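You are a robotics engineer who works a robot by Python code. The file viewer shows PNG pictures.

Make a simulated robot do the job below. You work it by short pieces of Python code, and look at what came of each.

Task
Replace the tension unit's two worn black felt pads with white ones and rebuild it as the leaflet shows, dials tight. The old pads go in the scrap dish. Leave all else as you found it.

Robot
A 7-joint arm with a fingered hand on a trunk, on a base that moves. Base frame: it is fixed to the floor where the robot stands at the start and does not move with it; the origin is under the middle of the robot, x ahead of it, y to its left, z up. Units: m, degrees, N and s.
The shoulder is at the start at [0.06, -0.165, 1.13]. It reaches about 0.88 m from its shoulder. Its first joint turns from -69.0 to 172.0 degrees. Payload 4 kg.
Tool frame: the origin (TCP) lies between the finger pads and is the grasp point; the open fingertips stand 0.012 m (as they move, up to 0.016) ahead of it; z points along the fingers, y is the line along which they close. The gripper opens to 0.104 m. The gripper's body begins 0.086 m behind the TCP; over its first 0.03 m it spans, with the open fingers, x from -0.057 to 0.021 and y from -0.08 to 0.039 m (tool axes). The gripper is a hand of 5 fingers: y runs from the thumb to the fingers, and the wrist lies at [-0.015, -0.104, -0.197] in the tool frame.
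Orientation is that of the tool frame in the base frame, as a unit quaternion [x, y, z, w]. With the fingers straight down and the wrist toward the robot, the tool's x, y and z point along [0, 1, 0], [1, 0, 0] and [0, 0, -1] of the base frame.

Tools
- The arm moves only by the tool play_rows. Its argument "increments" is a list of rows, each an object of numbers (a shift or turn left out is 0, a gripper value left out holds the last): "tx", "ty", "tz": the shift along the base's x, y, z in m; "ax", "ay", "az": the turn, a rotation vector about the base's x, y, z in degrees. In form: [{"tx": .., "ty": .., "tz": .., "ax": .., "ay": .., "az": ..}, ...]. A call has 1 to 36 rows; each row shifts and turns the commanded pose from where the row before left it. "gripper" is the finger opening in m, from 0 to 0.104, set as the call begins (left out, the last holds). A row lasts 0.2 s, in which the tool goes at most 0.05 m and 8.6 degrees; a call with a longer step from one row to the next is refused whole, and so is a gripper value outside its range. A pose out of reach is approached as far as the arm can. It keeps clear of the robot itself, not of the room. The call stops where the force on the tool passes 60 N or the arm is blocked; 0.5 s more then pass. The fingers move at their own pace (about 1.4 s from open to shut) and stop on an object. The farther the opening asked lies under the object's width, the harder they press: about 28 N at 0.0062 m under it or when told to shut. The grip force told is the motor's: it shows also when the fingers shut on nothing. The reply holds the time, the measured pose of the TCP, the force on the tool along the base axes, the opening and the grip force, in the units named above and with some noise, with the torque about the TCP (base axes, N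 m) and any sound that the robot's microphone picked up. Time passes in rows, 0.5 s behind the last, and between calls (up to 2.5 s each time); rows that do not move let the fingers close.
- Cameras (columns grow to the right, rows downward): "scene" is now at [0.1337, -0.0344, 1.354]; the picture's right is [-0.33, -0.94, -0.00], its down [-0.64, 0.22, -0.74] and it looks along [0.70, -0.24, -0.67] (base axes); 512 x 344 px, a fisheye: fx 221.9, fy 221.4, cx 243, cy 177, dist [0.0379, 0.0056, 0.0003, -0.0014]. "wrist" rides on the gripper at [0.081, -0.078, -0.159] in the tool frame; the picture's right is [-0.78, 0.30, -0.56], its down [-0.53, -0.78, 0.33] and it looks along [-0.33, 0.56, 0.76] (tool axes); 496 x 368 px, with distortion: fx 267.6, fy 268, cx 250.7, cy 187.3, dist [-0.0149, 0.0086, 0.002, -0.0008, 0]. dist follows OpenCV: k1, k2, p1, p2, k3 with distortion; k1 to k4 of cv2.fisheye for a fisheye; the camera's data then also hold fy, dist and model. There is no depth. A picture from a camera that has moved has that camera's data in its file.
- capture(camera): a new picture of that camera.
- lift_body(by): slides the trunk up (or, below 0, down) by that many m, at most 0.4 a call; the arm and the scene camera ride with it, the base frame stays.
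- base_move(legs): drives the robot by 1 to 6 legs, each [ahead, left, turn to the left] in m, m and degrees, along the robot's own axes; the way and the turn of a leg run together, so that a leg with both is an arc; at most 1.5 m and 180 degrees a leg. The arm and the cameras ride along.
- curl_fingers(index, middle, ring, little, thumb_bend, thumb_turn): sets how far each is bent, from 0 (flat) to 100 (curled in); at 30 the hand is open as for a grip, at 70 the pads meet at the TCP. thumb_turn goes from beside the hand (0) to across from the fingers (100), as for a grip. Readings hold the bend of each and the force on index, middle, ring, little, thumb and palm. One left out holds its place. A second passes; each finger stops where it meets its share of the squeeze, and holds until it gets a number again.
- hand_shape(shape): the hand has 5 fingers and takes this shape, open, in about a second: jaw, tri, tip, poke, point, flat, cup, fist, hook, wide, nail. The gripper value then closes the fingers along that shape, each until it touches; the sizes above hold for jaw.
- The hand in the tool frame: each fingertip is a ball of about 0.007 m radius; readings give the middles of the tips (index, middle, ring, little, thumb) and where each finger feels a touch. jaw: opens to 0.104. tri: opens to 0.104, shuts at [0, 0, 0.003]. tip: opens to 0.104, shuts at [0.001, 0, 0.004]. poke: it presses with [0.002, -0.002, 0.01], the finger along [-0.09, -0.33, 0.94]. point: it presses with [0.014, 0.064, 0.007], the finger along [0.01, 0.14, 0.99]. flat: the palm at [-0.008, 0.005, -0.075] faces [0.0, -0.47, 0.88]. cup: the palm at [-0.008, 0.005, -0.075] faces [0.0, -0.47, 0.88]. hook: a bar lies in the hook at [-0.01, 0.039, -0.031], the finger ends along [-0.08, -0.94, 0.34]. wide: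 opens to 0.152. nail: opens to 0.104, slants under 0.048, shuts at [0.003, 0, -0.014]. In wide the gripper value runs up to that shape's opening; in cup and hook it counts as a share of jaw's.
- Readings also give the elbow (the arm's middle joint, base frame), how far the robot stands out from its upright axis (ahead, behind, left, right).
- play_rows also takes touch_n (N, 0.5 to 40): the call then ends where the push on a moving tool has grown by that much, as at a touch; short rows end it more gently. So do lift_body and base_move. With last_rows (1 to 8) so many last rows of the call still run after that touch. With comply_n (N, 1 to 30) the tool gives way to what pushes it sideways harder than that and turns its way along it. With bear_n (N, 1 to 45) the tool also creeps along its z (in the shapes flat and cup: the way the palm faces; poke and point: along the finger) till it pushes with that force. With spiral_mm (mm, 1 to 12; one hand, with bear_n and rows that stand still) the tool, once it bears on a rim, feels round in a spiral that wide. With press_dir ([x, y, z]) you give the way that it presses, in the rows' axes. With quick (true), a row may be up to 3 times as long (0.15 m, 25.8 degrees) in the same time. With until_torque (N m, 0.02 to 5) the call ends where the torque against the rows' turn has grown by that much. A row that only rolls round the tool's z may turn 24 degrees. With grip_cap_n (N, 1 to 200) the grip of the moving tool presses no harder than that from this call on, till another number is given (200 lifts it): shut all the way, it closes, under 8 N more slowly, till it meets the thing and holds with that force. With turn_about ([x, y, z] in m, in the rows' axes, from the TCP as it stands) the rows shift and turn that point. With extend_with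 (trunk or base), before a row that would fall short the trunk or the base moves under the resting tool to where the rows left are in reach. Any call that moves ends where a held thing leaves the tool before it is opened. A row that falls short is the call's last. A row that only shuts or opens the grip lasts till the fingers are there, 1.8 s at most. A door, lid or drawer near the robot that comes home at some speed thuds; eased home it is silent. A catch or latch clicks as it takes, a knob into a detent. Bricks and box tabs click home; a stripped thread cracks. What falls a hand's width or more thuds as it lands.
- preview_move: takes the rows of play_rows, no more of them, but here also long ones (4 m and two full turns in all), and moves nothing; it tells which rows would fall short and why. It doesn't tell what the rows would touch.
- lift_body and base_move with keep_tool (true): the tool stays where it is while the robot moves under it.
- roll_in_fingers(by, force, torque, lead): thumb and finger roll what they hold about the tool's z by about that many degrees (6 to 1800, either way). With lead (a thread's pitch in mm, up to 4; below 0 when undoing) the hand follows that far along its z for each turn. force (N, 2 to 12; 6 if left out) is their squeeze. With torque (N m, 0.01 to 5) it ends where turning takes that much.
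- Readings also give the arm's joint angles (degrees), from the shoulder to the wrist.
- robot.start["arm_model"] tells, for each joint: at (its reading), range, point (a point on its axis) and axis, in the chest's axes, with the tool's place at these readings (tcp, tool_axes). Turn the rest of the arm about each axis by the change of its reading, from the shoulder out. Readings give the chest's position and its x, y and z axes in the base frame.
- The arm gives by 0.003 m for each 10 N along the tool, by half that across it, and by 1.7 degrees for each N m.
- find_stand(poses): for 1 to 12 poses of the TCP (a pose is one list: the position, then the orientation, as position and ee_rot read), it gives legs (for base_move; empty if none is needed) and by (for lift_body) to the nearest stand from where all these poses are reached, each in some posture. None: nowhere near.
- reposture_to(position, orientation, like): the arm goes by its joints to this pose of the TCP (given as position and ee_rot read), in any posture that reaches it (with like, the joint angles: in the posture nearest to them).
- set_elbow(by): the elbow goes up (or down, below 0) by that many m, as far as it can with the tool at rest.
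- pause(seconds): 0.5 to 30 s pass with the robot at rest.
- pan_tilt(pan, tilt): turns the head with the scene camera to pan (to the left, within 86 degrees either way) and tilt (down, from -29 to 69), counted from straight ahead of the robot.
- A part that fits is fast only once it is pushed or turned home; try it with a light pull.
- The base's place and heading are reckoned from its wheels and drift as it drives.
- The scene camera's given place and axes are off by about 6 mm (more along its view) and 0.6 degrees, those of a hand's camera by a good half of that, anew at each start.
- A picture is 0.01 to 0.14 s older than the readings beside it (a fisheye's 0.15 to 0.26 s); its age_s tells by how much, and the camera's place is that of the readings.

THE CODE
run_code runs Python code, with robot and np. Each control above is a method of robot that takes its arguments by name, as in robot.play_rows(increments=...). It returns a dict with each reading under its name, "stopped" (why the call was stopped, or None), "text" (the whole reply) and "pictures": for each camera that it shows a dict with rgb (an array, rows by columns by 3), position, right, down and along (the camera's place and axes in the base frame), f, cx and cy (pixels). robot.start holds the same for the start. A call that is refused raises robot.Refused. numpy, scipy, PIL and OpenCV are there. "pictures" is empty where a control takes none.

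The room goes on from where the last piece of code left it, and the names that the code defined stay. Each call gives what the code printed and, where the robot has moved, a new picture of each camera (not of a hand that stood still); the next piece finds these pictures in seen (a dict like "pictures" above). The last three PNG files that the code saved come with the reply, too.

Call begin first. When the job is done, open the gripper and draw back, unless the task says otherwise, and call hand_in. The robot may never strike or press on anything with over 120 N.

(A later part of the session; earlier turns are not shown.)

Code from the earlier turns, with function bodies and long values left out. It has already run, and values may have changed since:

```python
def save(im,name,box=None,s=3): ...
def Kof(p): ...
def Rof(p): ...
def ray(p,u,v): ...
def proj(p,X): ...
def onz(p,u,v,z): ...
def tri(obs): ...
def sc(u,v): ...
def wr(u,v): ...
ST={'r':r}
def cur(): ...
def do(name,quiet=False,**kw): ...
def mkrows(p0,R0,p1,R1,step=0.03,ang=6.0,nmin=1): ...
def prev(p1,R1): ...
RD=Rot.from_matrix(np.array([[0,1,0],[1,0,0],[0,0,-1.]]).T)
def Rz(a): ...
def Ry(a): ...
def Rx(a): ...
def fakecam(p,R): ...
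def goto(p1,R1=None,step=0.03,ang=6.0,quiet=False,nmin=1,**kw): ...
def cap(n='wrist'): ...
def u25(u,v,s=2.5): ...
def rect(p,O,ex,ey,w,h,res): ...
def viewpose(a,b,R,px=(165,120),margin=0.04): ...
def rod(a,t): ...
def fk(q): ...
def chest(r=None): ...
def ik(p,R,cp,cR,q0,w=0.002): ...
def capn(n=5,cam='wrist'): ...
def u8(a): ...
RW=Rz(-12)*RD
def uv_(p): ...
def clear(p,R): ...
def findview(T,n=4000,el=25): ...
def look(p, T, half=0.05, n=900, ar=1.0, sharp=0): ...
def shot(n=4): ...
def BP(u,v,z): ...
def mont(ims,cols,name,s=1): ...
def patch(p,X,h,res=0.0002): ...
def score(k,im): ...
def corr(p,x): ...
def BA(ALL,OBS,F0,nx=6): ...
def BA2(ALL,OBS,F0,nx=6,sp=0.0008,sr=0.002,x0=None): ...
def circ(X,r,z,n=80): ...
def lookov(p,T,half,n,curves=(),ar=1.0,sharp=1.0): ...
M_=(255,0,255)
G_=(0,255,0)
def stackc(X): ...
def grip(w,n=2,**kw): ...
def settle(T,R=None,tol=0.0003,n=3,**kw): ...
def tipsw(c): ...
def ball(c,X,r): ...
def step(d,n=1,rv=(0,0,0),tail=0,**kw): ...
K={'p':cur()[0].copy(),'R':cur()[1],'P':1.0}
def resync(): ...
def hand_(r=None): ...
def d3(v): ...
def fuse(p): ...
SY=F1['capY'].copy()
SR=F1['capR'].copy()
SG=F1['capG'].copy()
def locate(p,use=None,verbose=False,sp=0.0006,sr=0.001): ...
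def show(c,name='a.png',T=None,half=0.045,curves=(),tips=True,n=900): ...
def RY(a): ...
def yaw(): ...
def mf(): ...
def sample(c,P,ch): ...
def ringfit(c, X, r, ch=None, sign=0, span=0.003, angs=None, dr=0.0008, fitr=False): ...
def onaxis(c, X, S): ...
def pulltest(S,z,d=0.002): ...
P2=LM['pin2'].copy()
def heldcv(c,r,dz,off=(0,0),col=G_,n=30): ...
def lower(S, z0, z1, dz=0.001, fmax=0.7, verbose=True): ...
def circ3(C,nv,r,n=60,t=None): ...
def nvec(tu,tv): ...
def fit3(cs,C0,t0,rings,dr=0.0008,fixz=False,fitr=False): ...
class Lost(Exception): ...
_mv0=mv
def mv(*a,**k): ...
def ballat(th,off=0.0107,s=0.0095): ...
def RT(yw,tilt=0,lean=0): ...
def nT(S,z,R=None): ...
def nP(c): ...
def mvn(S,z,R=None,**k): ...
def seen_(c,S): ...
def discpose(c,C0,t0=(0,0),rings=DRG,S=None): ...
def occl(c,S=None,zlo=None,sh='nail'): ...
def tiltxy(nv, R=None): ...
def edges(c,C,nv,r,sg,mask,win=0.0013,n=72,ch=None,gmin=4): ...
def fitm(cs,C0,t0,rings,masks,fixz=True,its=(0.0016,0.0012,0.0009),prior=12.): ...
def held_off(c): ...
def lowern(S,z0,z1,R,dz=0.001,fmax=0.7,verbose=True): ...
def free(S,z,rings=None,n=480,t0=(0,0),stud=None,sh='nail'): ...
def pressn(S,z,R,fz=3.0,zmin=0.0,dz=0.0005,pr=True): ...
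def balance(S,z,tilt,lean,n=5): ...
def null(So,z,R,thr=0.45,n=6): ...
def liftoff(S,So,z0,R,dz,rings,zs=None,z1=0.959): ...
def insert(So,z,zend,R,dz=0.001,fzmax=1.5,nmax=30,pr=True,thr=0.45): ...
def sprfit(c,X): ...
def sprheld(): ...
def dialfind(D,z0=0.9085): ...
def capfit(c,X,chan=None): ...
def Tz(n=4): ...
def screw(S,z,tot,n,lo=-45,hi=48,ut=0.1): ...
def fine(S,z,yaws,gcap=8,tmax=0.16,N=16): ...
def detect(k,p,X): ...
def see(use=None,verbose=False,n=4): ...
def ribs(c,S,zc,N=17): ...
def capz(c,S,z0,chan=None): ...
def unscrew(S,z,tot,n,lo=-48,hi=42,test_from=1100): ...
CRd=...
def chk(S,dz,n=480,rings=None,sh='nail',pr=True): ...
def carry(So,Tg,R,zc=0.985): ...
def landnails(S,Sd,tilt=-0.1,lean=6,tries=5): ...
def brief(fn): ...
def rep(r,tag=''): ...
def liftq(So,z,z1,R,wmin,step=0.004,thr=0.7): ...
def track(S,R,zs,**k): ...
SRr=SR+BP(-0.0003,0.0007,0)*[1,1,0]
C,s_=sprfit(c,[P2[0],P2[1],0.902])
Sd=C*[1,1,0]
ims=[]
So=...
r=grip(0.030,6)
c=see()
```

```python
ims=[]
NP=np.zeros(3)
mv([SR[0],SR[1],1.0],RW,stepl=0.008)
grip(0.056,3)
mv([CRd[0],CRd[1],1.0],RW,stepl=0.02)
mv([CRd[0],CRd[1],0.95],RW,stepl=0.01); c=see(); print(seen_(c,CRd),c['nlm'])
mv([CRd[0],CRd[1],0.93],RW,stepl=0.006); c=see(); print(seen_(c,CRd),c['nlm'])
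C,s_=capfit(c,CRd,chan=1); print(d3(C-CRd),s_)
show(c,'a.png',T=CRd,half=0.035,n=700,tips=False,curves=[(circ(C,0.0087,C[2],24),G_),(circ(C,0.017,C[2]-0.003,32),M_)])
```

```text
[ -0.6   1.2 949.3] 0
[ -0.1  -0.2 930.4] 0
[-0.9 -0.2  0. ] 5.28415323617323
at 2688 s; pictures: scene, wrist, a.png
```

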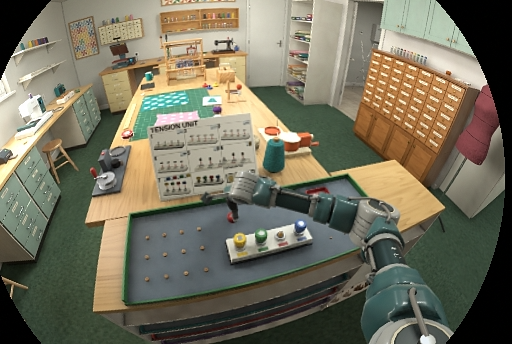

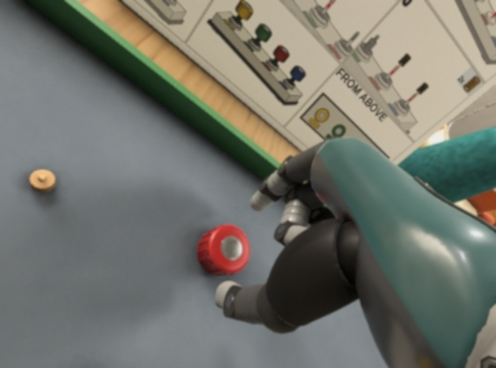

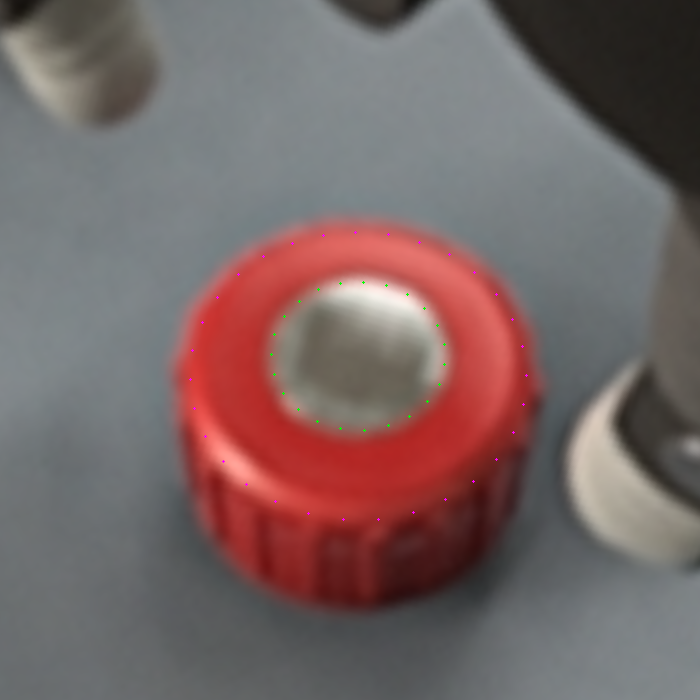

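```python
ims=[]
def capheld(dz=0.007):
    c=see(); C,s_=capfit(c,c['Tp']+[0,0,dz],chan=1)
    o=c['TR'].inv().apply(C-c['Tp']); print('cap in hand',(o*1000).round(1),round(s_,1))
    ims.append(show(c,None,T=C,half=0.035,n=600,tips=False,curves=[(circ(C,0.0087,C[2],24),G_)]))
    return c,o
Sd=C.copy()
mv([Sd[0],Sd[1],0.916],RW,stepl=0.004); c=see(); C,s_=capfit(c,Sd,chan=1); print(seen_(c,C),s_); Sd=C.copy()
r=mv([Sd[0],Sd[1],0.9025],RW,stepl=0.003,tail=3); rep(r); c=see(); C,s_=capfit(c,Sd,chan=1); print(seen_(c,C),s_); Sd=C.copy()
mv([Sd[0],Sd[1],0.9025],RW)
r=grip(0.028,10,grip_cap_n=8); rep(r)
c,o=capheld()
try:
    r=mv([Sd[0],Sd[1],0.93],RW,stepl=0.004,tail=2); rep(r)
    c,o=capheld()
except Lost as e: print(e)
mont(ims,2,'a.png')
```

```text
[  0.3  -1.2 916.6] 3.5306965452628143
 w 0.0533 gf 0.0 F [0.05, -0.02, 0.12] ff 0.0 0.1 touch None None tips [0.0002, 0.0351, 0.0044] [0.0005, -0.035, 0.0036] z 0.9023
[ -0.1   0.5 903.2] 3.566895475774446
 w 0.0318 gf 7.8 F [0.07, -0.05, 0.1] ff 6.8 6.7 touch [0.0012, 0.0183, 0.0031] [-0.0007, -0.0165, 0.0026] tips [0.0001, 0.0222, 0.0044] [-0.0007, -0.0226, 0.0028] z 0.9036
cap in hand [ 0.7  0.1 -7. ] 3.6
 w 0.0318 gf 7.5 F [-0.23, -0.11, -0.39] ff 6.7 6.7 touch [0.0009, 0.0182, 0.0035] [-0.0002, -0.0167, 0.0023] tips [0.0001, 0.0222, 0.0044] [-0.0009, -0.0224, 0.0031] z 0.9307
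cap in hand [ 0.4 -0.1 -7. ] 3.7
at 2698 s; pictures: scene, wrist, a.png
```

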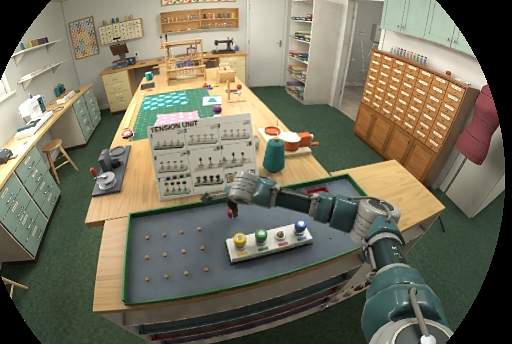

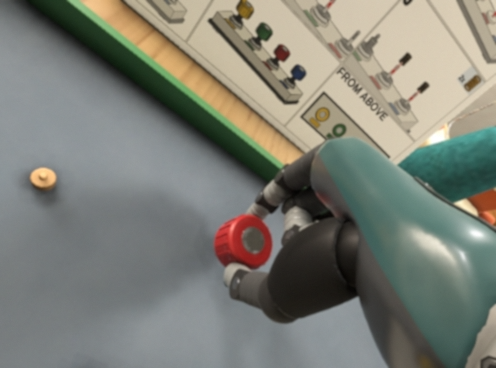

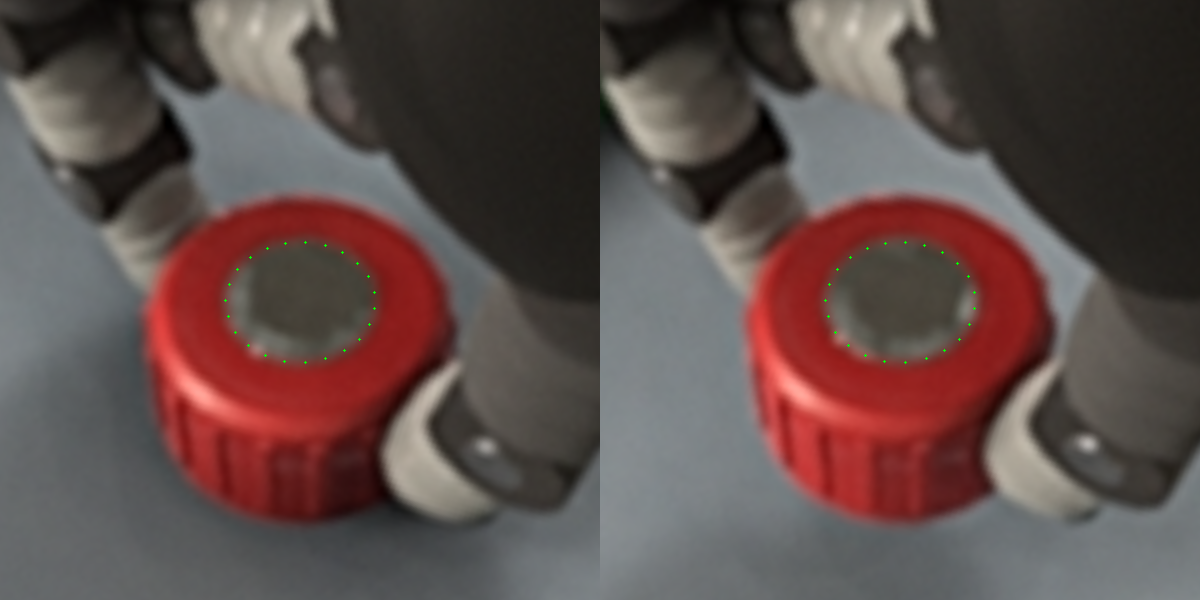

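```python
ims=[]
NP=np.array([0.0003,-0.0002,0.0])
R42=RY(42)
S_=SR
SRd=SR+BP(-0.0001,0.0004,0)*[1,1,0]
try:
    mvn(Sd,1.0,RW,stepl=0.012,tail=0)
    mvn(SRd,1.0,RW,stepl=0.02)
    mvn(SRd,0.985,RW,stepl=0.006); c=see(); print(seen_(c,SRd),c['nlm'])
    r=mvn(SRd,0.980,R42,stepl=0.004,ang=6); c,o=capheld(); print(seen_(c,SRd),c['nlm'],r['joint angles'])
    mvn(SRd,0.976,R42,stepl=0.002); c=see(); print(seen_(c,SRd),c['nlm'])
    So,z,why=insert(SRd,0.974,0.961,R42,dz=0.001,fzmax=1.5); print(z,why)
    c,o=capheld(); print(seen_(c,SR))
except Lost as e: print(e)
mont(ims,2,'a.png')
```

```text
[ -1.1   0.2 985.2] 4
cap in hand [ 0.  -0.4 -7. ] 3.8
[  0.5  -0.8 980.6] 6 [61.8, 73.4, -74.1, 105.8, 97.2, -48.0, -31.2]
[  0.5  -0.3 976.6] 5
  z 0.974 at [-0.1  0.4] F [-0.03 -0.02 -0.2 ] 6.8 6.7
  z 0.973 at [-0.1  0.4] F [-0.14 -0.06 -0.12] 0.9 0.9
  z 0.972 at [-0.1  0.4] F [-0.16 -0.73  0.34] 0.8 1.1
  z 0.971 at [-0.1 -0. ] F [-0.01  0.03 -0.16] 1.0 1.0
  z 0.97 at [-0.1 -0. ] F [-0.51 -0.16 -0.2 ] 0.7 1.2
  z 0.969 at [-0.5 -0.2] F [-0.1   0.33 -0.46] 1.0 1.0
  z 0.968 at [-0.5 -0.2] F [ 0.18 -0.12 -0.99] 0.8 0.9
  z 0.967 at [-0.5 -0.2] F [-0.81 -0.35  0.34] 0.5 1.1
  z 0.966 at [-0.9 -0.5] F [-0.46 -0.04  0.01] 0.7 1.0
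  z 0.965 at [-1.2 -0.6] F [-0.55  0.06  1.19] 0.7 1.3
  z 0.965 at [-1.6 -0.7] F [0.59 0.25 1.02] 1.2 0.4
  z 0.965 at [-1.3 -0.4] F [0.2  0.11 0.16] 1.0 0.8
  z 0.964 at [-1.3 -0.4] F [ 0.7  -0.68  0.78] 1.2 0.7
  z 0.964 at [-0.9 -0.7] F [ 0.06 -0.45  1.25] 0.9 1.1
  z 0.963 at [-0.9 -0.7] F [-0.52 -0.24  1.23] 0.8 1.2
  z 0.963 at [-1.2 -0.9] F [-0.36 -0.48  1.34] 0.8 1.3
  z 0.963 at [-1.4 -1.3] F [-0.13  0.84  0.25] 1.2 0.7
  z 0.962 at [-1.5 -0.9] F [0.16 0.3  1.11] 1.0 0.8
  z 0.961 at [-1.5 -0.9] F [ 0.06 -0.63  1.46] 1.1 1.1
  z 0.961 at [-1.4 -1.3] F [0.11 1.1  0.4 ] 1.4 0.6
0.961 done
cap in hand [-1.7  3.3 -7. ] 3.2
[ -0.9  -1.5 962.4]
at 2743 s; pictures: scene, wrist, a.png
```

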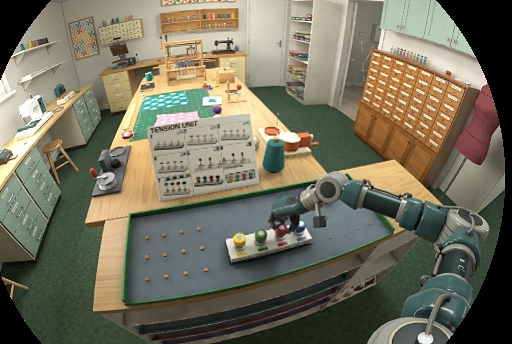

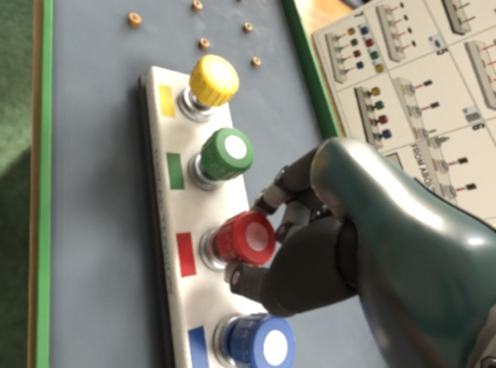

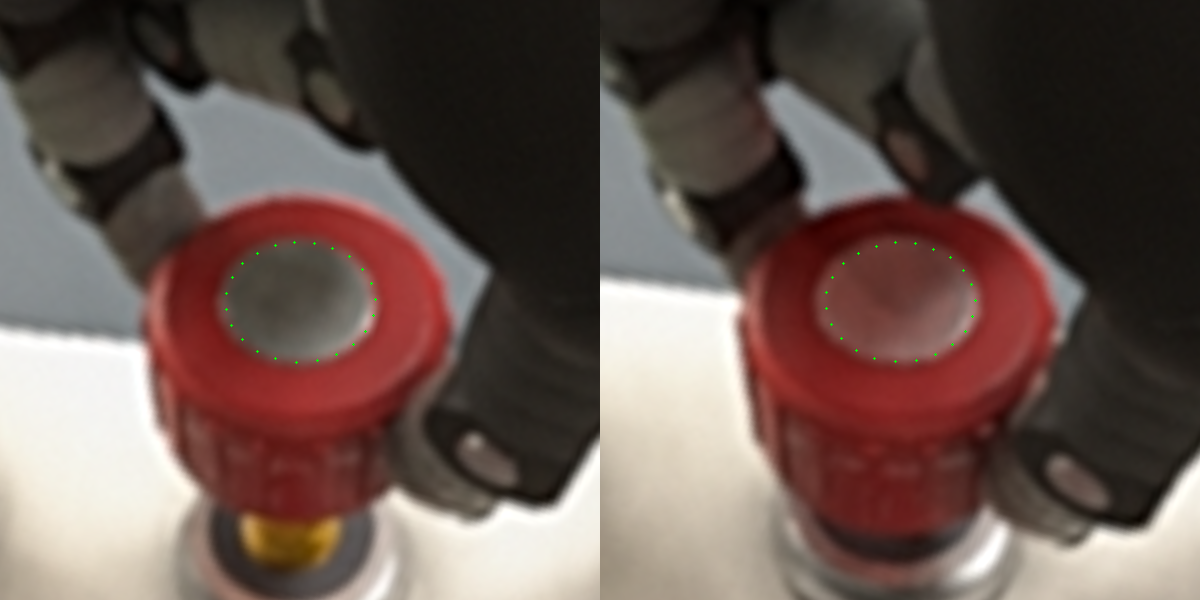

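```python
ims=[]
rep(ST['r'])
NP=np.zeros(3)
r=grip(0.046,5); rep(r)
mv([SR[0],SR[1],0.9655],R42,stepl=0.002)
c=see(); print(capz(c,SR,0.973))
ims.append(show(c,None,T=[SR[0],SR[1],0.96],half=0.04,n=600,tips=False,curves=[(circ(SR,0.0087,0.973,24),G_)]))
mv([SR[0],SR[1],0.9655],RW,ang=8)
c=see(); print(capz(c,SR,0.973))
ims.append(show(c,None,T=[SR[0],SR[1],0.96],half=0.04,n=600,tips=False,curves=[(circ(SR,0.0087,0.973,24),G_)]))
mont(ims,2,'a.png')
```

```text
w 0.0253 gf 0.5 F [0.21, 0.97, -0.01] ff 1.5 0.7 touch [0.0, 0.0176, 0.0044] [-0.0014, -0.0159, 0.0037] tips [-0.0001, 0.021, 0.0037] [0.0003, -0.021, 0.0034] z 0.9623
 w 0.0439 gf 0.1 F [0.13, 0.35, 0.04] ff 0.0 0.1 touch None None tips [0.0004, 0.0301, 0.0044] [0.0003, -0.0304, 0.0033] z 0.9622
(np.float64(0.9732), np.float64(0.15), np.float64(3.9))
(np.float64(0.9729), np.float64(0.26), np.float64(3.8))
at 2750 s; pictures: scene, wrist, a.png
```

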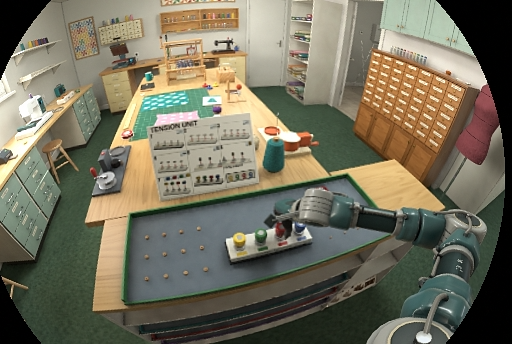

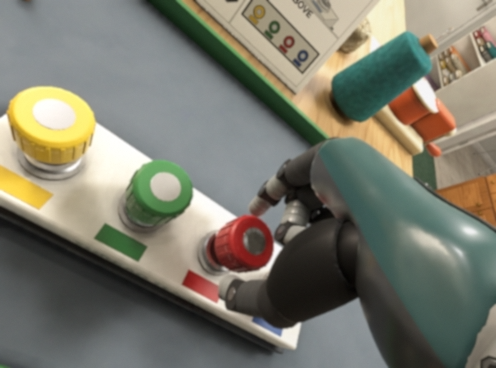

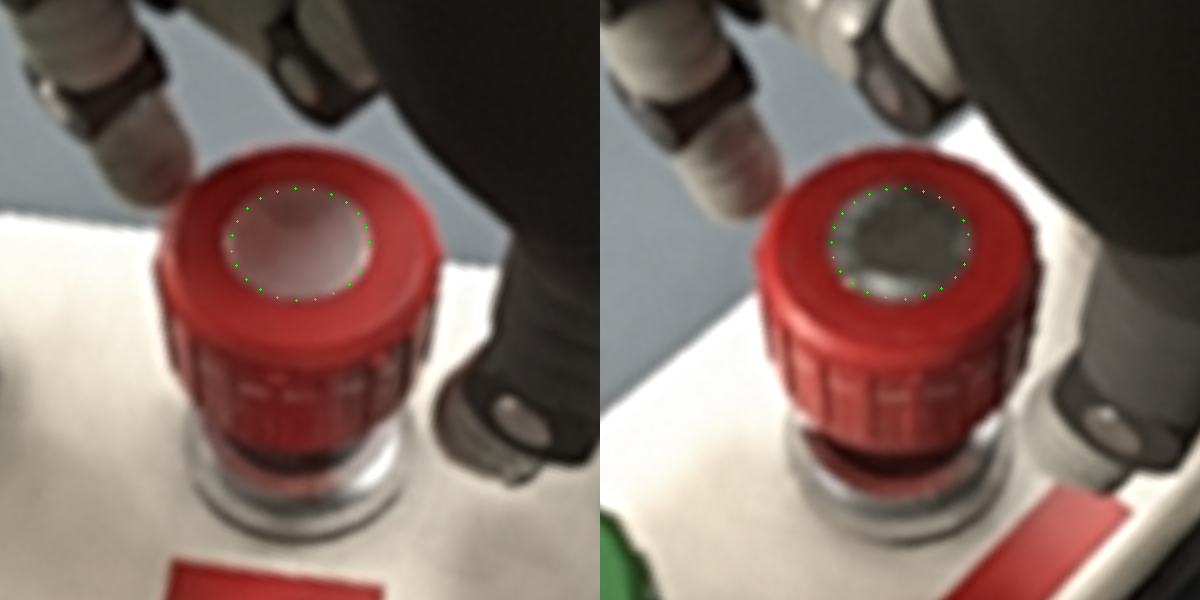

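```python
zs,tot,hit=screw(SR,0.9652,0,2,lo=-48,hi=42)
rep(ST['r'])
print(pulltest(SR,zs))
mv([SR[0],SR[1],zs])
```

```text
tot 90 cap before 0.9732 -0.0 T [-0.01, 0.0, -0.02] F [-1.8, 0.5, 0.9] 6.1 7.9
tot 180 cap before 0.9732 0.16 T [0.01, -0.01, 0.05] F [-2.9, -2.3, -0.1] 6.1 7.1
 w 0.0304 gf 7.9 F None ff 6.1 7.1 touch [-0.0011, 0.0182, 0.0044] [0.001, -0.0185, 0.0023] tips [0.0002, 0.0224, 0.0044] [-0.0016, -0.0241, 0.0029] z 0.9647
(array([-1.88, -2.13,  0.09]), array([-1.86, -1.21, -3.38]))
at 2776 s; pictures: scene, wrist
```

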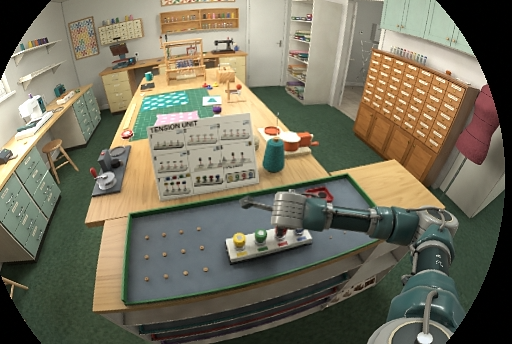

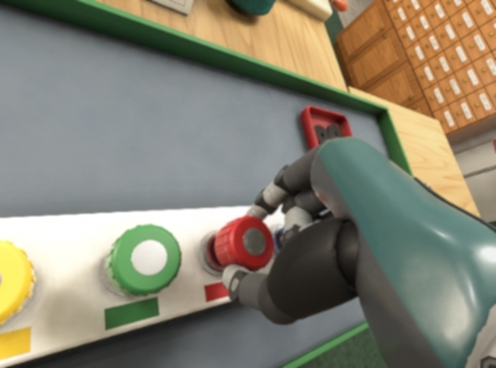

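```python
zs,tot,hit=screw(SR,zs,tot,7,lo=-48,hi=42)
print(zs,tot,hit)
```

```text
tot 270 cap before 0.9734 -0.06 T [-0.04, -0.02, 0.01] F [-0.7, -1.2, -0.2] 6.9 6.9
tot 360 cap before 0.9729 -0.13 T [0.01, 0.03, 0.07] F [-0.4, -3.2, -0.3] 7.8 5.9
tot 450 cap before 0.9723 0.11 T [-0.03, -0.05, 0.03] F [-1.1, -0.4, -0.3] 7.0 7.6
tot 540 cap before 0.9726 -0.14 T [0.0, -0.05, 0.04] F [-0.8, -0.3, -0.6] 6.1 6.6
tot 630 cap before 0.9717 0.15 T [-0.03, 0.01, 0.01] F [-2.9, -0.3, 0.0] 3.8 5.3
tot 720 cap before 0.9716 -0.14 T [-0.03, 0.04, 0.04] F [-1.4, -1.7, 0.2] 7.7 7.5
tot 810 cap before 0.9714 0.11 T [-0.02, -0.05, 0.03] F [1.7, -0.8, -0.4] 7.7 6.4
0.96322 810 False
at 2868 s; pictures: scene, wrist
```

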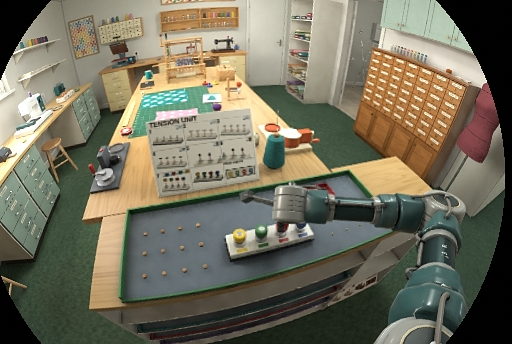

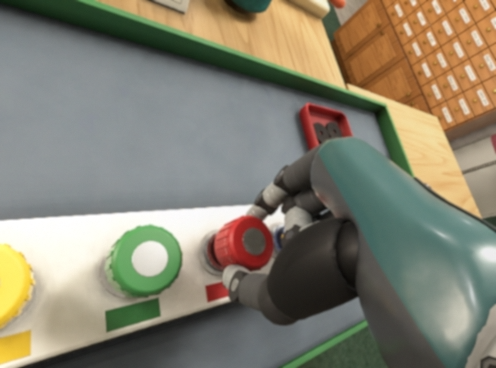

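```python
print(ST['r']['chest position'])
zs,tot,hit=screw(SR,zs,tot,8,lo=-48,hi=42)
print(zs,tot,hit)
```

```text
[0.127, -0.0311, 1.2592]
tot 900 cap before 0.9707 0.31 T [-0.03, -0.01, 0.09] F [0.8, -3.6, 0.8] 7.9 5.7
tot 990 cap before 0.9717 -0.13 T [-0.06, 0.01, 0.01] F [-2.3, -2.1, -1.9] 6.9 7.5
tot 1080 cap before 0.9709 -0.2 T [-0.01, 0.01, 0.01] F [-0.1, -0.6, 0.7] 6.8 6.4
tot 1170 cap before 0.9703 0.08 T [-0.01, 0.0, 0.03] F [-1.1, -1.6, 0.5] 7.4 7.4
tot 1260 cap before 0.9704 -0.13 T [0.04, -0.04, 0.03] F [-0.2, -0.8, -0.2] 7.1 7.6
tot 1350 cap before 0.9698 0.34 T [-0.01, 0.0, 0.04] F [0.8, 0.0, -0.1] 3.0 2.6
tot 1440 cap before 0.9699 -0.2 T [0.03, 0.0, 0.07] F [-0.9, -2.0, -0.3] 7.3 7.7
STOP: stopped in row 10: the torque grew by the amount asked; the commanded pose is now the measured one
  off by [-0.4  1.1  0. ]
tot 1483 cap before 0.9691 [-0.01, -0.03, 0.12] [-0.8, -1.0, -0.4] [6.9, 0.0, 0.0, 0.1, 7.3, 0.0]
]
stands out: [0.538, 0.24, 0.24, 0.561]
chest position: [0.1256, -0.0313, 1.2668]
chest axes: [[0.9788, -0.205, -0.0019], [0.205, 0.9788, 0.0038], [0.0011, -0.0041, 1.0]]
head pan, tilt: [-15.0, 40.0]
stopped in row 10: the torque grew by the amount asked; the commanded pose is now the measured one
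0.96146 1482.9726409259144 True
at 2973 s; pictures: scene, wrist
```

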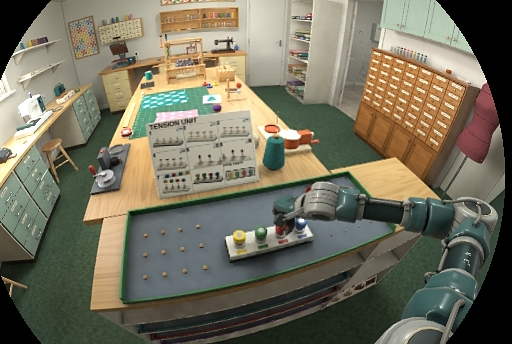

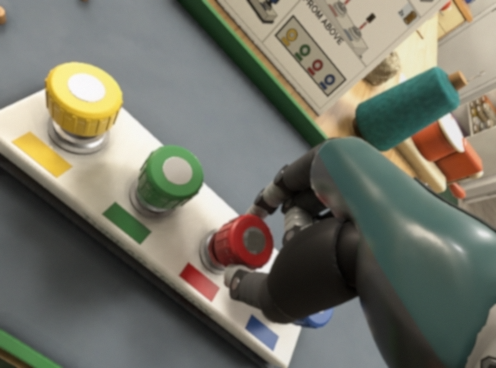

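```python
c=fine(SR,0.9618,list(range(35,-46,-10)),gcap=11,tmax=0.22,N=17)
print(ST['r']['text'][-400:])
```

```text
yaw 34.7 Tz 0.006 dial moved 0 amp 82 F [-1.16, 0.23, -0.07] 9.1 10.3 []
yaw 25.1 Tz 0.12 dial moved -6.4 amp 117 F [-0.69, -0.82, 0.04] 9.3 10.3 []
yaw 15.3 Tz 0.128 dial moved -10.7 amp 140 F [-2.07, -1.35, 0.03] 8.6 10.9 []
yaw 5.1 Tz 0.134 dial moved -9.8 amp 182 F [-0.06, -0.79, -0.05] 10.1 11.0 []
yaw -4.7 Tz 0.14 dial moved -8.5 amp 197 F [-2.44, -0.47, -0.01] 9.2 11.5 []
yaw -14.9 Tz 0.17 dial moved -8.6 amp 215 F [-2.89, -0.89, -0.09] 8.6 11.5 []
yaw -24.7 Tz 0.2 dial moved -10.0 amp 213 F [-1.62, -0.54, 0.21] 8.9 10.3 []
yaw -34.5 Tz 0.184 dial moved -11.1 amp 232 F [-1.92, -1.0, -0.16] 8.4 9.9 []
yaw -44.7 Tz 0.212 dial moved -6.3 amp 205 F [-1.39, -1.16, -1.48] 10.6 11.0 []
.019, 0.0015]]
joint angles: [73.8, 63.5, -91.6, 122.8, 37.8, -84.7, 98.4]
elbow: [0.2467, -0.5241, 1.2202]
trunk travel left (down, up): [-0.761, 0.149]
robot x, y, heading: [0.1266, -0.026, -11.9]
stands out: [0.537, 0.24, 0.24, 0.531]
chest position: [0.1271, -0.0316, 1.2676]
chest axes: [[0.9788, -0.2048, -0.0025], [0.2049, 0.9788, 0.0038], [0.0017, -0.0042, 1.0]]
head pan, tilt: [-15.0, 40.0]
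at 3017 s; pictures: scene, wrist
```

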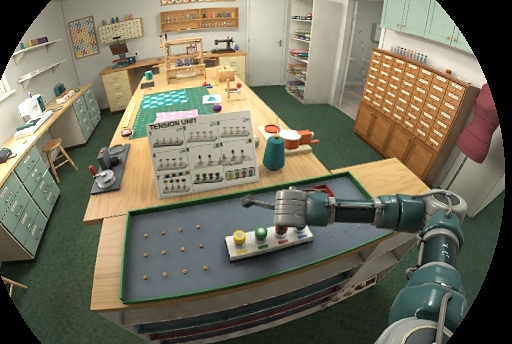

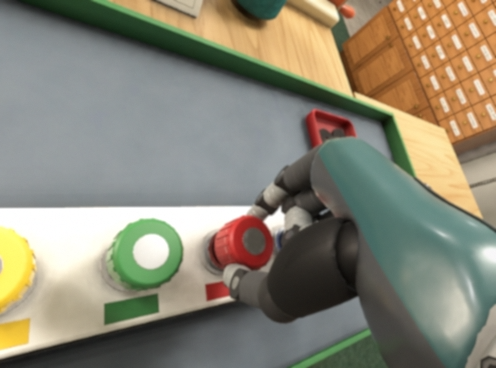

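```python
c=fine(SR,0.9616,[5,-3,-10,-17,-24],gcap=13,tmax=0.25,N=17)
print(ST['r']['text'][-200:])
print([Tz(4) for i in range(2)])
```

```text
yaw 4.8 Tz 0.014 dial moved 0 amp 189 F [-0.97, 0.12, -0.37] 11.5 12.2 []
yaw -2.9 Tz 0.138 dial moved -2.0 amp 183 F [-0.37, 0.51, -0.15] 11.3 11.7 []
yaw -9.4 Tz 0.26 dial moved -5.0 amp 191 F [-0.23, -2.77, 0.25] 11.8 11.8 []
stands out: [0.537, 0.24, 0.24, 0.56]
chest position: [0.1254, -0.0311, 1.2618]
chest axes: [[0.9788, -0.2049, -0.0022], [0.2049, 0.9788, 0.0041], [0.0013, -0.0045, 1.0]]
head pan, tilt: [-15.0, 40.0]
[np.float64(0.22999999999999998), np.float64(0.19999999999999998)]
at 3039 s; pictures: scene, wrist
```

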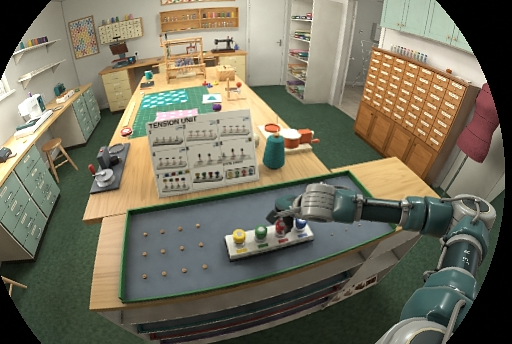

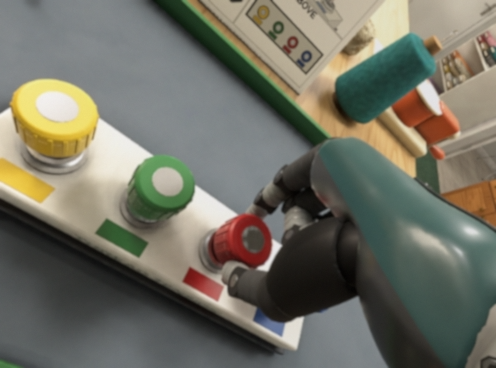

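```python
def nudge(S,z,yaws,N=17,tmax=0.29,ut=0.08):
    c=see(n=3); ph,am=ribs(c,S,0.9692,N); ya=(c['TR']*RD.inv()).as_euler('ZYX',degrees=True)[0]; pr=(ph,ya)
    for a in yaws:
        r=_mv0([S[0],S[1],z],RY(a),ang=2,until_torque=ut)
        if r['stopped']: resync(); K['R']=RY(yaw())
        t=Tz(8); c=see(n=3); ph,am=ribs(c,S,0.9692,N); ya=(c['TR']*RD.inv()).as_euler('ZYX',degrees=True)[0]
        d=(ph-pr[0]-(ya-pr[1])*0.5+180/N)%(360/N)-180/N+(ya-pr[1])*0.5
        print('yaw',round(ya,1),'Tz',round(t,3),'dial moved',round(d,1),ST['r']['mean force'],[ (k,r[k]) for k in r if 'sound' in k or 'heard' in k])
        pr=(ph,ya)
        if t>tmax or r['stopped']: break
nudge(SR,0.9616,[-16,-22])
```

```text
STOP: stopped in row 3: the torque grew by the amount asked; the commanded pose is now the measured one
  off by [-0.8  0.9  2. ]
yaw -13.4 Tz 0.196 dial moved -4.2 [-1.68, -0.86, 0.59] []
at 3045 s; pictures: scene, wrist
```

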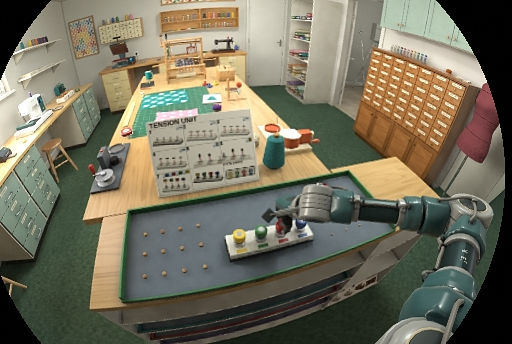

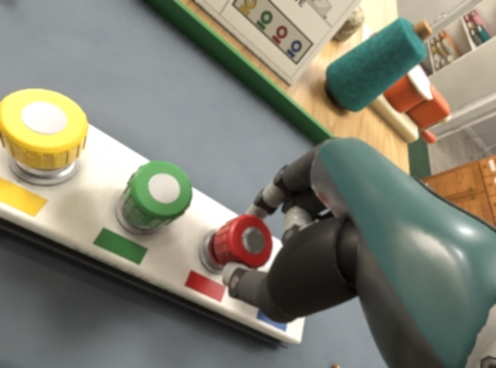

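```python
nudge(SR,0.9616,[-21],ut=0.15)
grip(0.046,4)
mv([SR[0],SR[1],0.9616],RW,ang=6)
c=see(); print('red cap',capz(c,SR,0.9692))
mv([SR[0],SR[1],1.0],RW,stepl=0.008)
mv([SY[0],SY[1],1.0],RW,stepl=0.02)
mv([SY[0],SY[1],0.98],RW,stepl=0.006); c=see(); print(seen_(c,SY),c['nlm'])
mv([SY[0],SY[1],0.962],RW,stepl=0.004); c=see(); print(seen_(c,SY),c['nlm'],'yellow cap',capz(c,SY,0.9692))
```

```text
yaw -20.9 Tz 0.255 dial moved -5.2 [-0.55, -0.91, 2.17] []
red cap (np.float64(0.9689), np.float64(-0.02), np.float64(3.6))
[ -0.3   0.4 979.4] 6
[ -0.8   0.2 960.4] 3 yellow cap (np.float64(0.968), np.float64(-1.53), np.float64(2.2))
at 3061 s; pictures: scene, wrist
```

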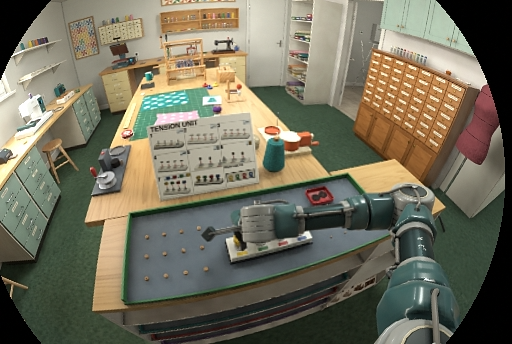

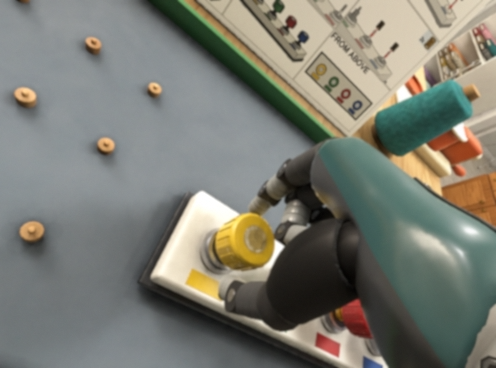

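```python
c=fine(SY,0.9618,list(range(40,-46,-10)),gcap=13,tmax=0.25,N=17)
print(ST['r']['text'][-200:])
```

```text
yaw 39.5 Tz -0.006 dial moved 0 amp 109 F [-0.69, 0.43, -0.13] 11.0 11.2 []
yaw 30.0 Tz 0.194 dial moved -1.8 amp 141 F [-0.22, -0.84, -0.18] 11.5 12.2 []
yaw 20.0 Tz 0.252 dial moved -11.3 amp 192 F [-0.91, -0.97, -0.16] 11.3 12.9 []
stands out: [0.546, 0.24, 0.24, 0.518]
chest position: [0.1265, -0.0292, 1.279]
chest axes: [[0.9788, -0.2048, -0.0022], [0.2048, 0.9788, 0.0032], [0.0015, -0.0035, 1.0]]
head pan, tilt: [-15.0, 40.0]
at 3078 s; pictures: scene, wrist
```

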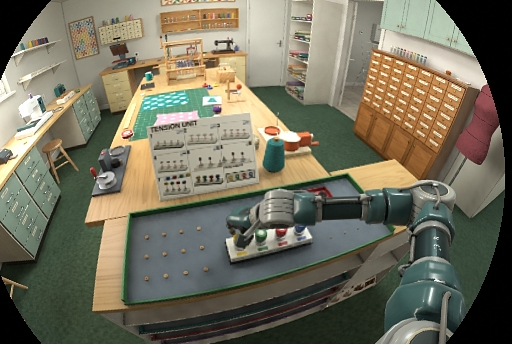

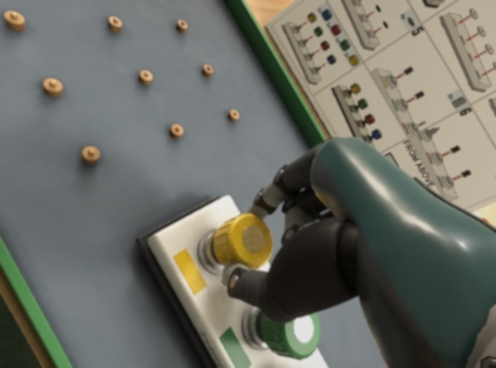

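```python
print([round(Tz(6),3) for i in range(2)])
nudge(SY,0.9618,[14,8,2],tmax=0.30,ut=0.15)
```

```text
[np.float64(0.232), np.float64(0.207)]
yaw 14.1 Tz 0.262 dial moved -3.0 [-0.42, -1.93, -0.25] []
yaw 8.1 Tz 0.26 dial moved -3.6 [-0.99, -1.61, -0.18] []
yaw 2.4 Tz 0.275 dial moved -5.4 [-1.5, -0.82, 0.26] []
at 3102 s; pictures: scene, wrist
```

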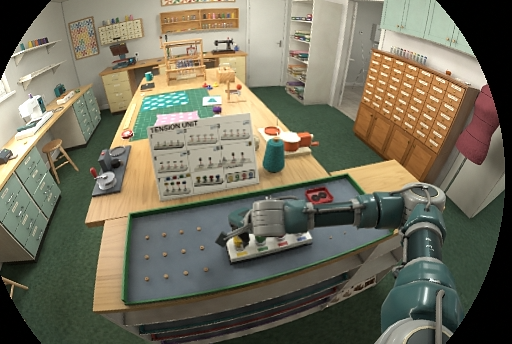

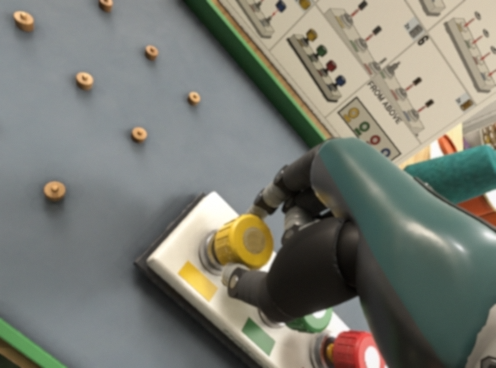

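```python
grip(0.046,4)
mv([SY[0],SY[1],0.9618],RW,ang=6)
mv([SY[0],SY[1],0.992],RW,stepl=0.008)
print(d3(SG))
mv([SG[0],SG[1],0.992],RW,stepl=0.02)
mv([SG[0],SG[1],0.98],RW,stepl=0.006); c=see(); print(seen_(c,SG),c['nlm'])
mv([SG[0],SG[1],0.962],RW,stepl=0.004); c=see(); print(seen_(c,SG),c['nlm'],'green cap',capz(c,SG,0.9692))
c=fine(SG,0.9618,[20,14,8],gcap=13,tmax=0.27,N=17)
```

```text
[ 619.9 -177.   969.3]
[  0.8   0.6 980.4] 5
[ -0.2   0.8 961.5] 3 green cap (np.float64(0.9686), np.float64(0.07), np.float64(3.6))
yaw 19.7 Tz 0.01 dial moved 0 amp 118 F [-0.56, 0.12, -0.43] 10.7 11.4 []
yaw 13.8 Tz 0.142 dial moved -0.3 amp 150 F [-0.83, -1.14, -0.1] 11.3 12.7 []
yaw 7.9 Tz 0.302 dial moved -6.0 amp 155 F [0.46, 0.65, -0.06] 13.5 12.8 []
at 3126 s; pictures: scene, wrist
```

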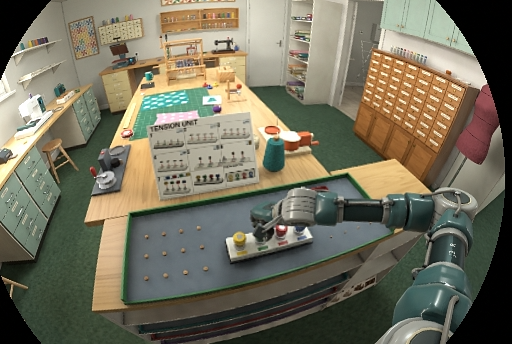

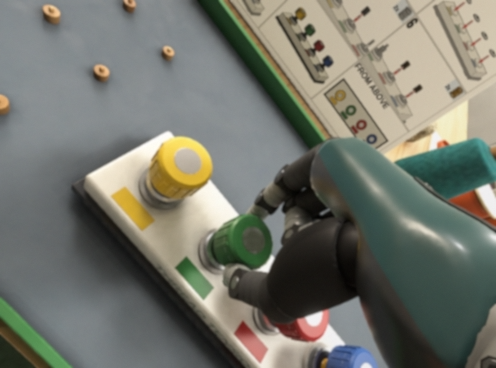

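```python
def phase(S,z,y0=20,N=17):
    grip(0.046,3); mv([S[0],S[1],z],RY(y0),ang=8); see(); mv([S[0],S[1],z])
    c=see(n=4); ph,am=ribs(c,S,0.9692,N)
    ims.append(show(c,None,T=[S[0],S[1],0.96],half=0.025,n=500,tips=False))
    return ph,am
def wind(S,z,y0,steps,gcap,tmax,dy=3):
    grip(0.024,6,grip_cap_n=gcap); t0=Tz(4); out=[]
    for i in range(1,steps+1):
        r=_mv0([S[0],S[1],z],RY(y0-dy*i),ang=3)
        t=Tz(4); out.append(round(float(t),3))
        snd=[(k,r[k]) for k in r if 'sound' in k or 'heard' in k]
        if snd: print(snd)
        if t>tmax: break
        if len(out)>=4 and out[-1]-out[-3]<0.015 and steps<=8: break
    print('T0',round(t0,3),'T',out,'ff',ST['r']['finger forces'][0],ST['r']['finger forces'][4],'hand turned',dy*len(out))
ims=[]
p0=phase(SG,0.9618); print(p0)
wind(SG,0.9618,20,7,16,0.36)
p1=phase(SG,0.9618); print(p1,'moved',(p1[0]-p0[0]+180/17)%(360/17)-180/17)
mont(ims,2,'a.png')
```

```text
(np.float64(19.857051127069298), np.float64(116.55602725694521))
T0 0.032 T [0.04, 0.165, 0.2, 0.285, 0.302, 0.32, 0.323] ff 15.3 15.2 hand turned 21
(np.float64(5.721224230896968), np.float64(131.1664990894072)) moved 7.040643692062963
at 3158 s; pictures: scene, wrist, a.png
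```

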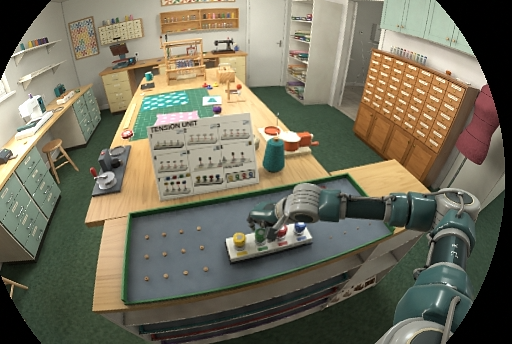

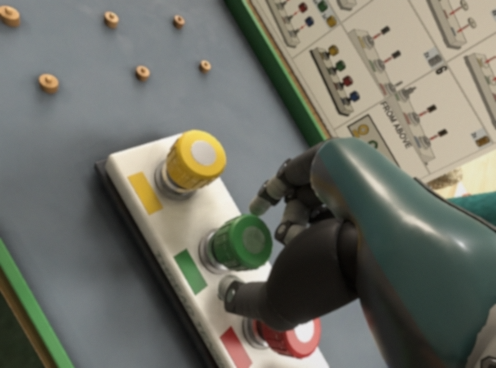

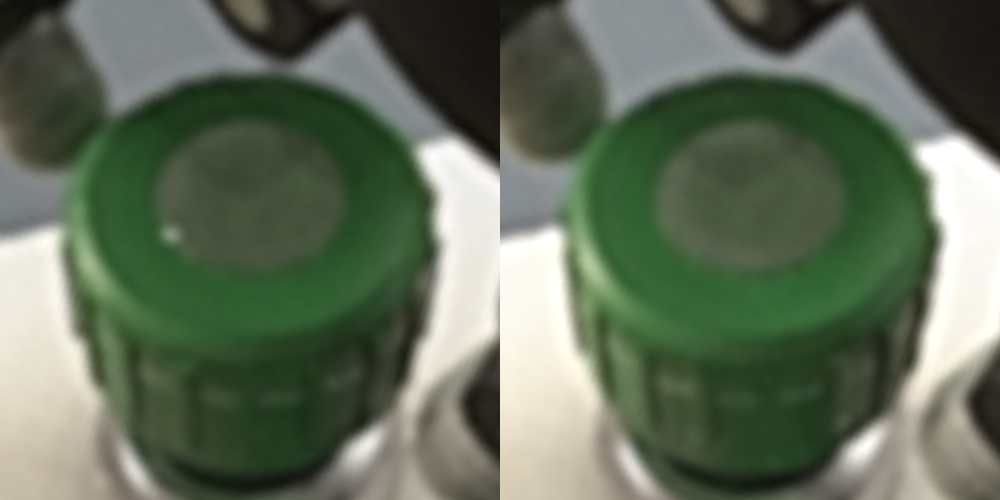

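```python
ims=[]
grip(0.024,6,grip_cap_n=16); out=[]
for a in (23,26,29,32,35):
    _mv0([SG[0],SG[1],0.9618],RY(a),ang=3); out.append(round(float(Tz(3)),3))
print(out)
p2=phase(SG,0.9618); print(p0,p1,p2,'moved back',(p2[0]-p1[0]+3)%(360/17)-3)
mont(ims,1,'a.png')
```

```text
[-0.087, -0.117, -0.117, -0.163, -0.187]
(np.float64(19.857051127069298), np.float64(116.55602725694521)) (np.float64(5.721224230896968), np.float64(131.1664990894072)) (np.float64(10.833508772980636), np.float64(134.04186759226755)) moved back 5.112284542083668
at 3175 s; pictures: scene, wrist, a.png
```

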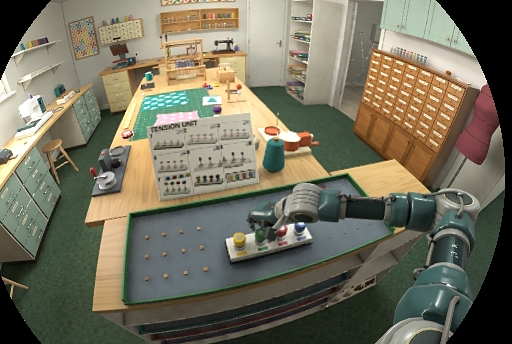

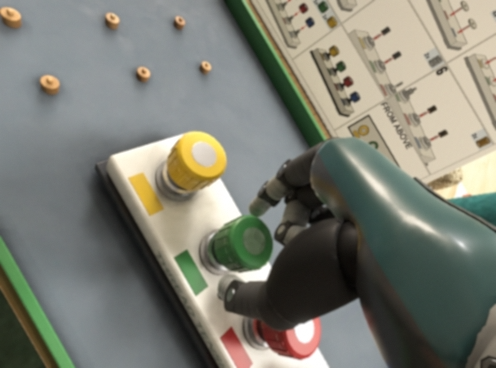

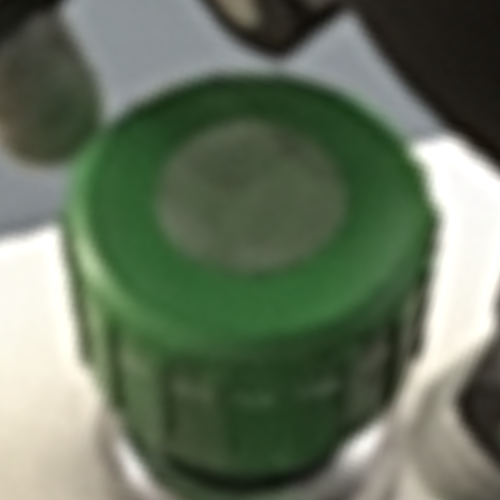

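```python
def goto_dial(S0,S1):
    grip(0.046,3)
    mv([S0[0],S0[1],0.9618],RW,ang=8)
    mv([S0[0],S0[1],0.992],RW,stepl=0.008)
    mv([S1[0],S1[1],0.992],RW,stepl=0.02)
    mv([S1[0],S1[1],0.98],RW,stepl=0.006); c=see(); print(seen_(c,S1),c['nlm'])
    mv([S1[0],S1[1],0.962],RW,stepl=0.004); c=see(); print(seen_(c,S1),c['nlm'])
def wind2(S,z,y0,nmax,gcap,tgt,dy=3):
    grip(0.024,6,grip_cap_n=gcap); t0=Tz(4); out=[]
    for i in range(1,nmax+1):
        r=_mv0([S[0],S[1],z],RY(y0-dy*i),ang=3)
        t=Tz(4); out.append(round(float(t),3))
        snd=[(k,r[k]) for k in r if 'sound' in k or 'heard' in k]
        if snd: print(snd); break
        if t>tgt+0.04 or (len(out)>=3 and np.mean(out[-3:])>tgt): break
    print('T0',round(t0,3),'T',out,'ff',ST['r']['finger forces'][0],ST['r']['finger forces'][4],'hand turned',dy*len(out))
ims=[]
goto_dial(SG,SY)
p0=phase(SY,0.9618)
wind2(SY,0.9618,20,16,16,0.31)
p1=phase(SY,0.9618); print(p0,p1,'moved (mod 21.2)',-((p0[0]-p1[0])%(360/17)))
mont(ims,2,'a.png')
```

```text
[  0.9   0.5 979.9] 6
[ -0.4  -0.  962.1] 3
T0 -0.038 T [0.03, 0.058, 0.122, 0.245, 0.312, 0.32, 0.312] ff 13.8 15.7 hand turned 21
(np.float64(14.710434620342507), np.float64(192.9144431924341)) (np.float64(4.7063799993404825), np.float64(189.50369798132434)) moved (mod 21.2) -10.004054621002025
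at 3214 s; pictures: scene, wrist, a.png
```

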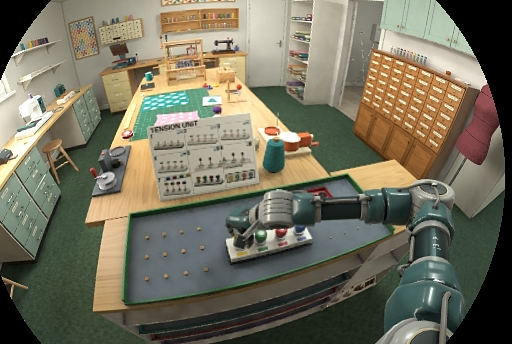

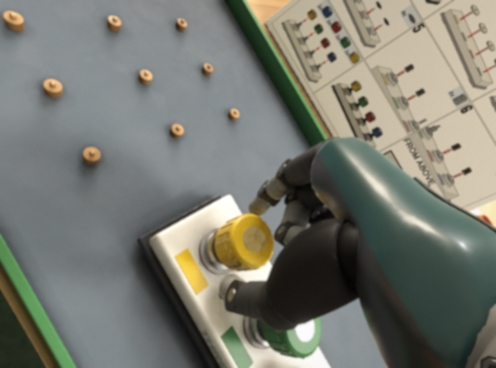

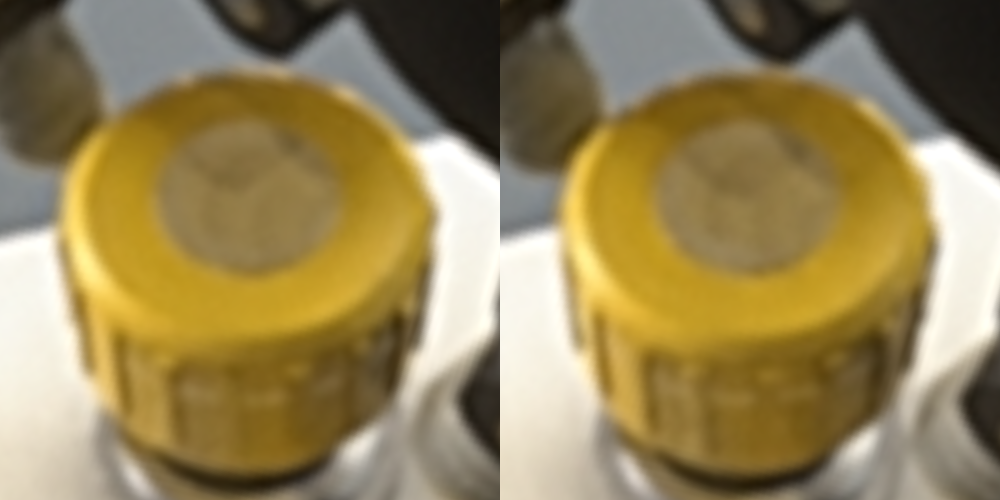

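```python
ims=[]
goto_dial(SY,SR)
p0=phase(SR,0.9618)
wind2(SR,0.9618,20,18,16,0.31)
p1=phase(SR,0.9618); print(p0,p1,'moved (mod 21.2)',-((p0[0]-p1[0])%(360/17)))
mont(ims,2,'a.png')
```

```text
[ -0.1  -0.4 979.8] 3
[ -0.3  -0.5 962.6] 3
T0 0.035 T [0.103, 0.16, 0.21, 0.293, 0.285, 0.285, 0.302, 0.29, 0.285, 0.3, 0.34, 0.345] ff 15.2 17.2 hand turned 36
(np.float64(5.7469164966030455), np.float64(128.00919403587173)) (np.float64(19.297192220266254), np.float64(132.73115419231394)) moved (mod 21.2) -7.626194864572085
at 3266 s; pictures: scene, wrist, a.png
```

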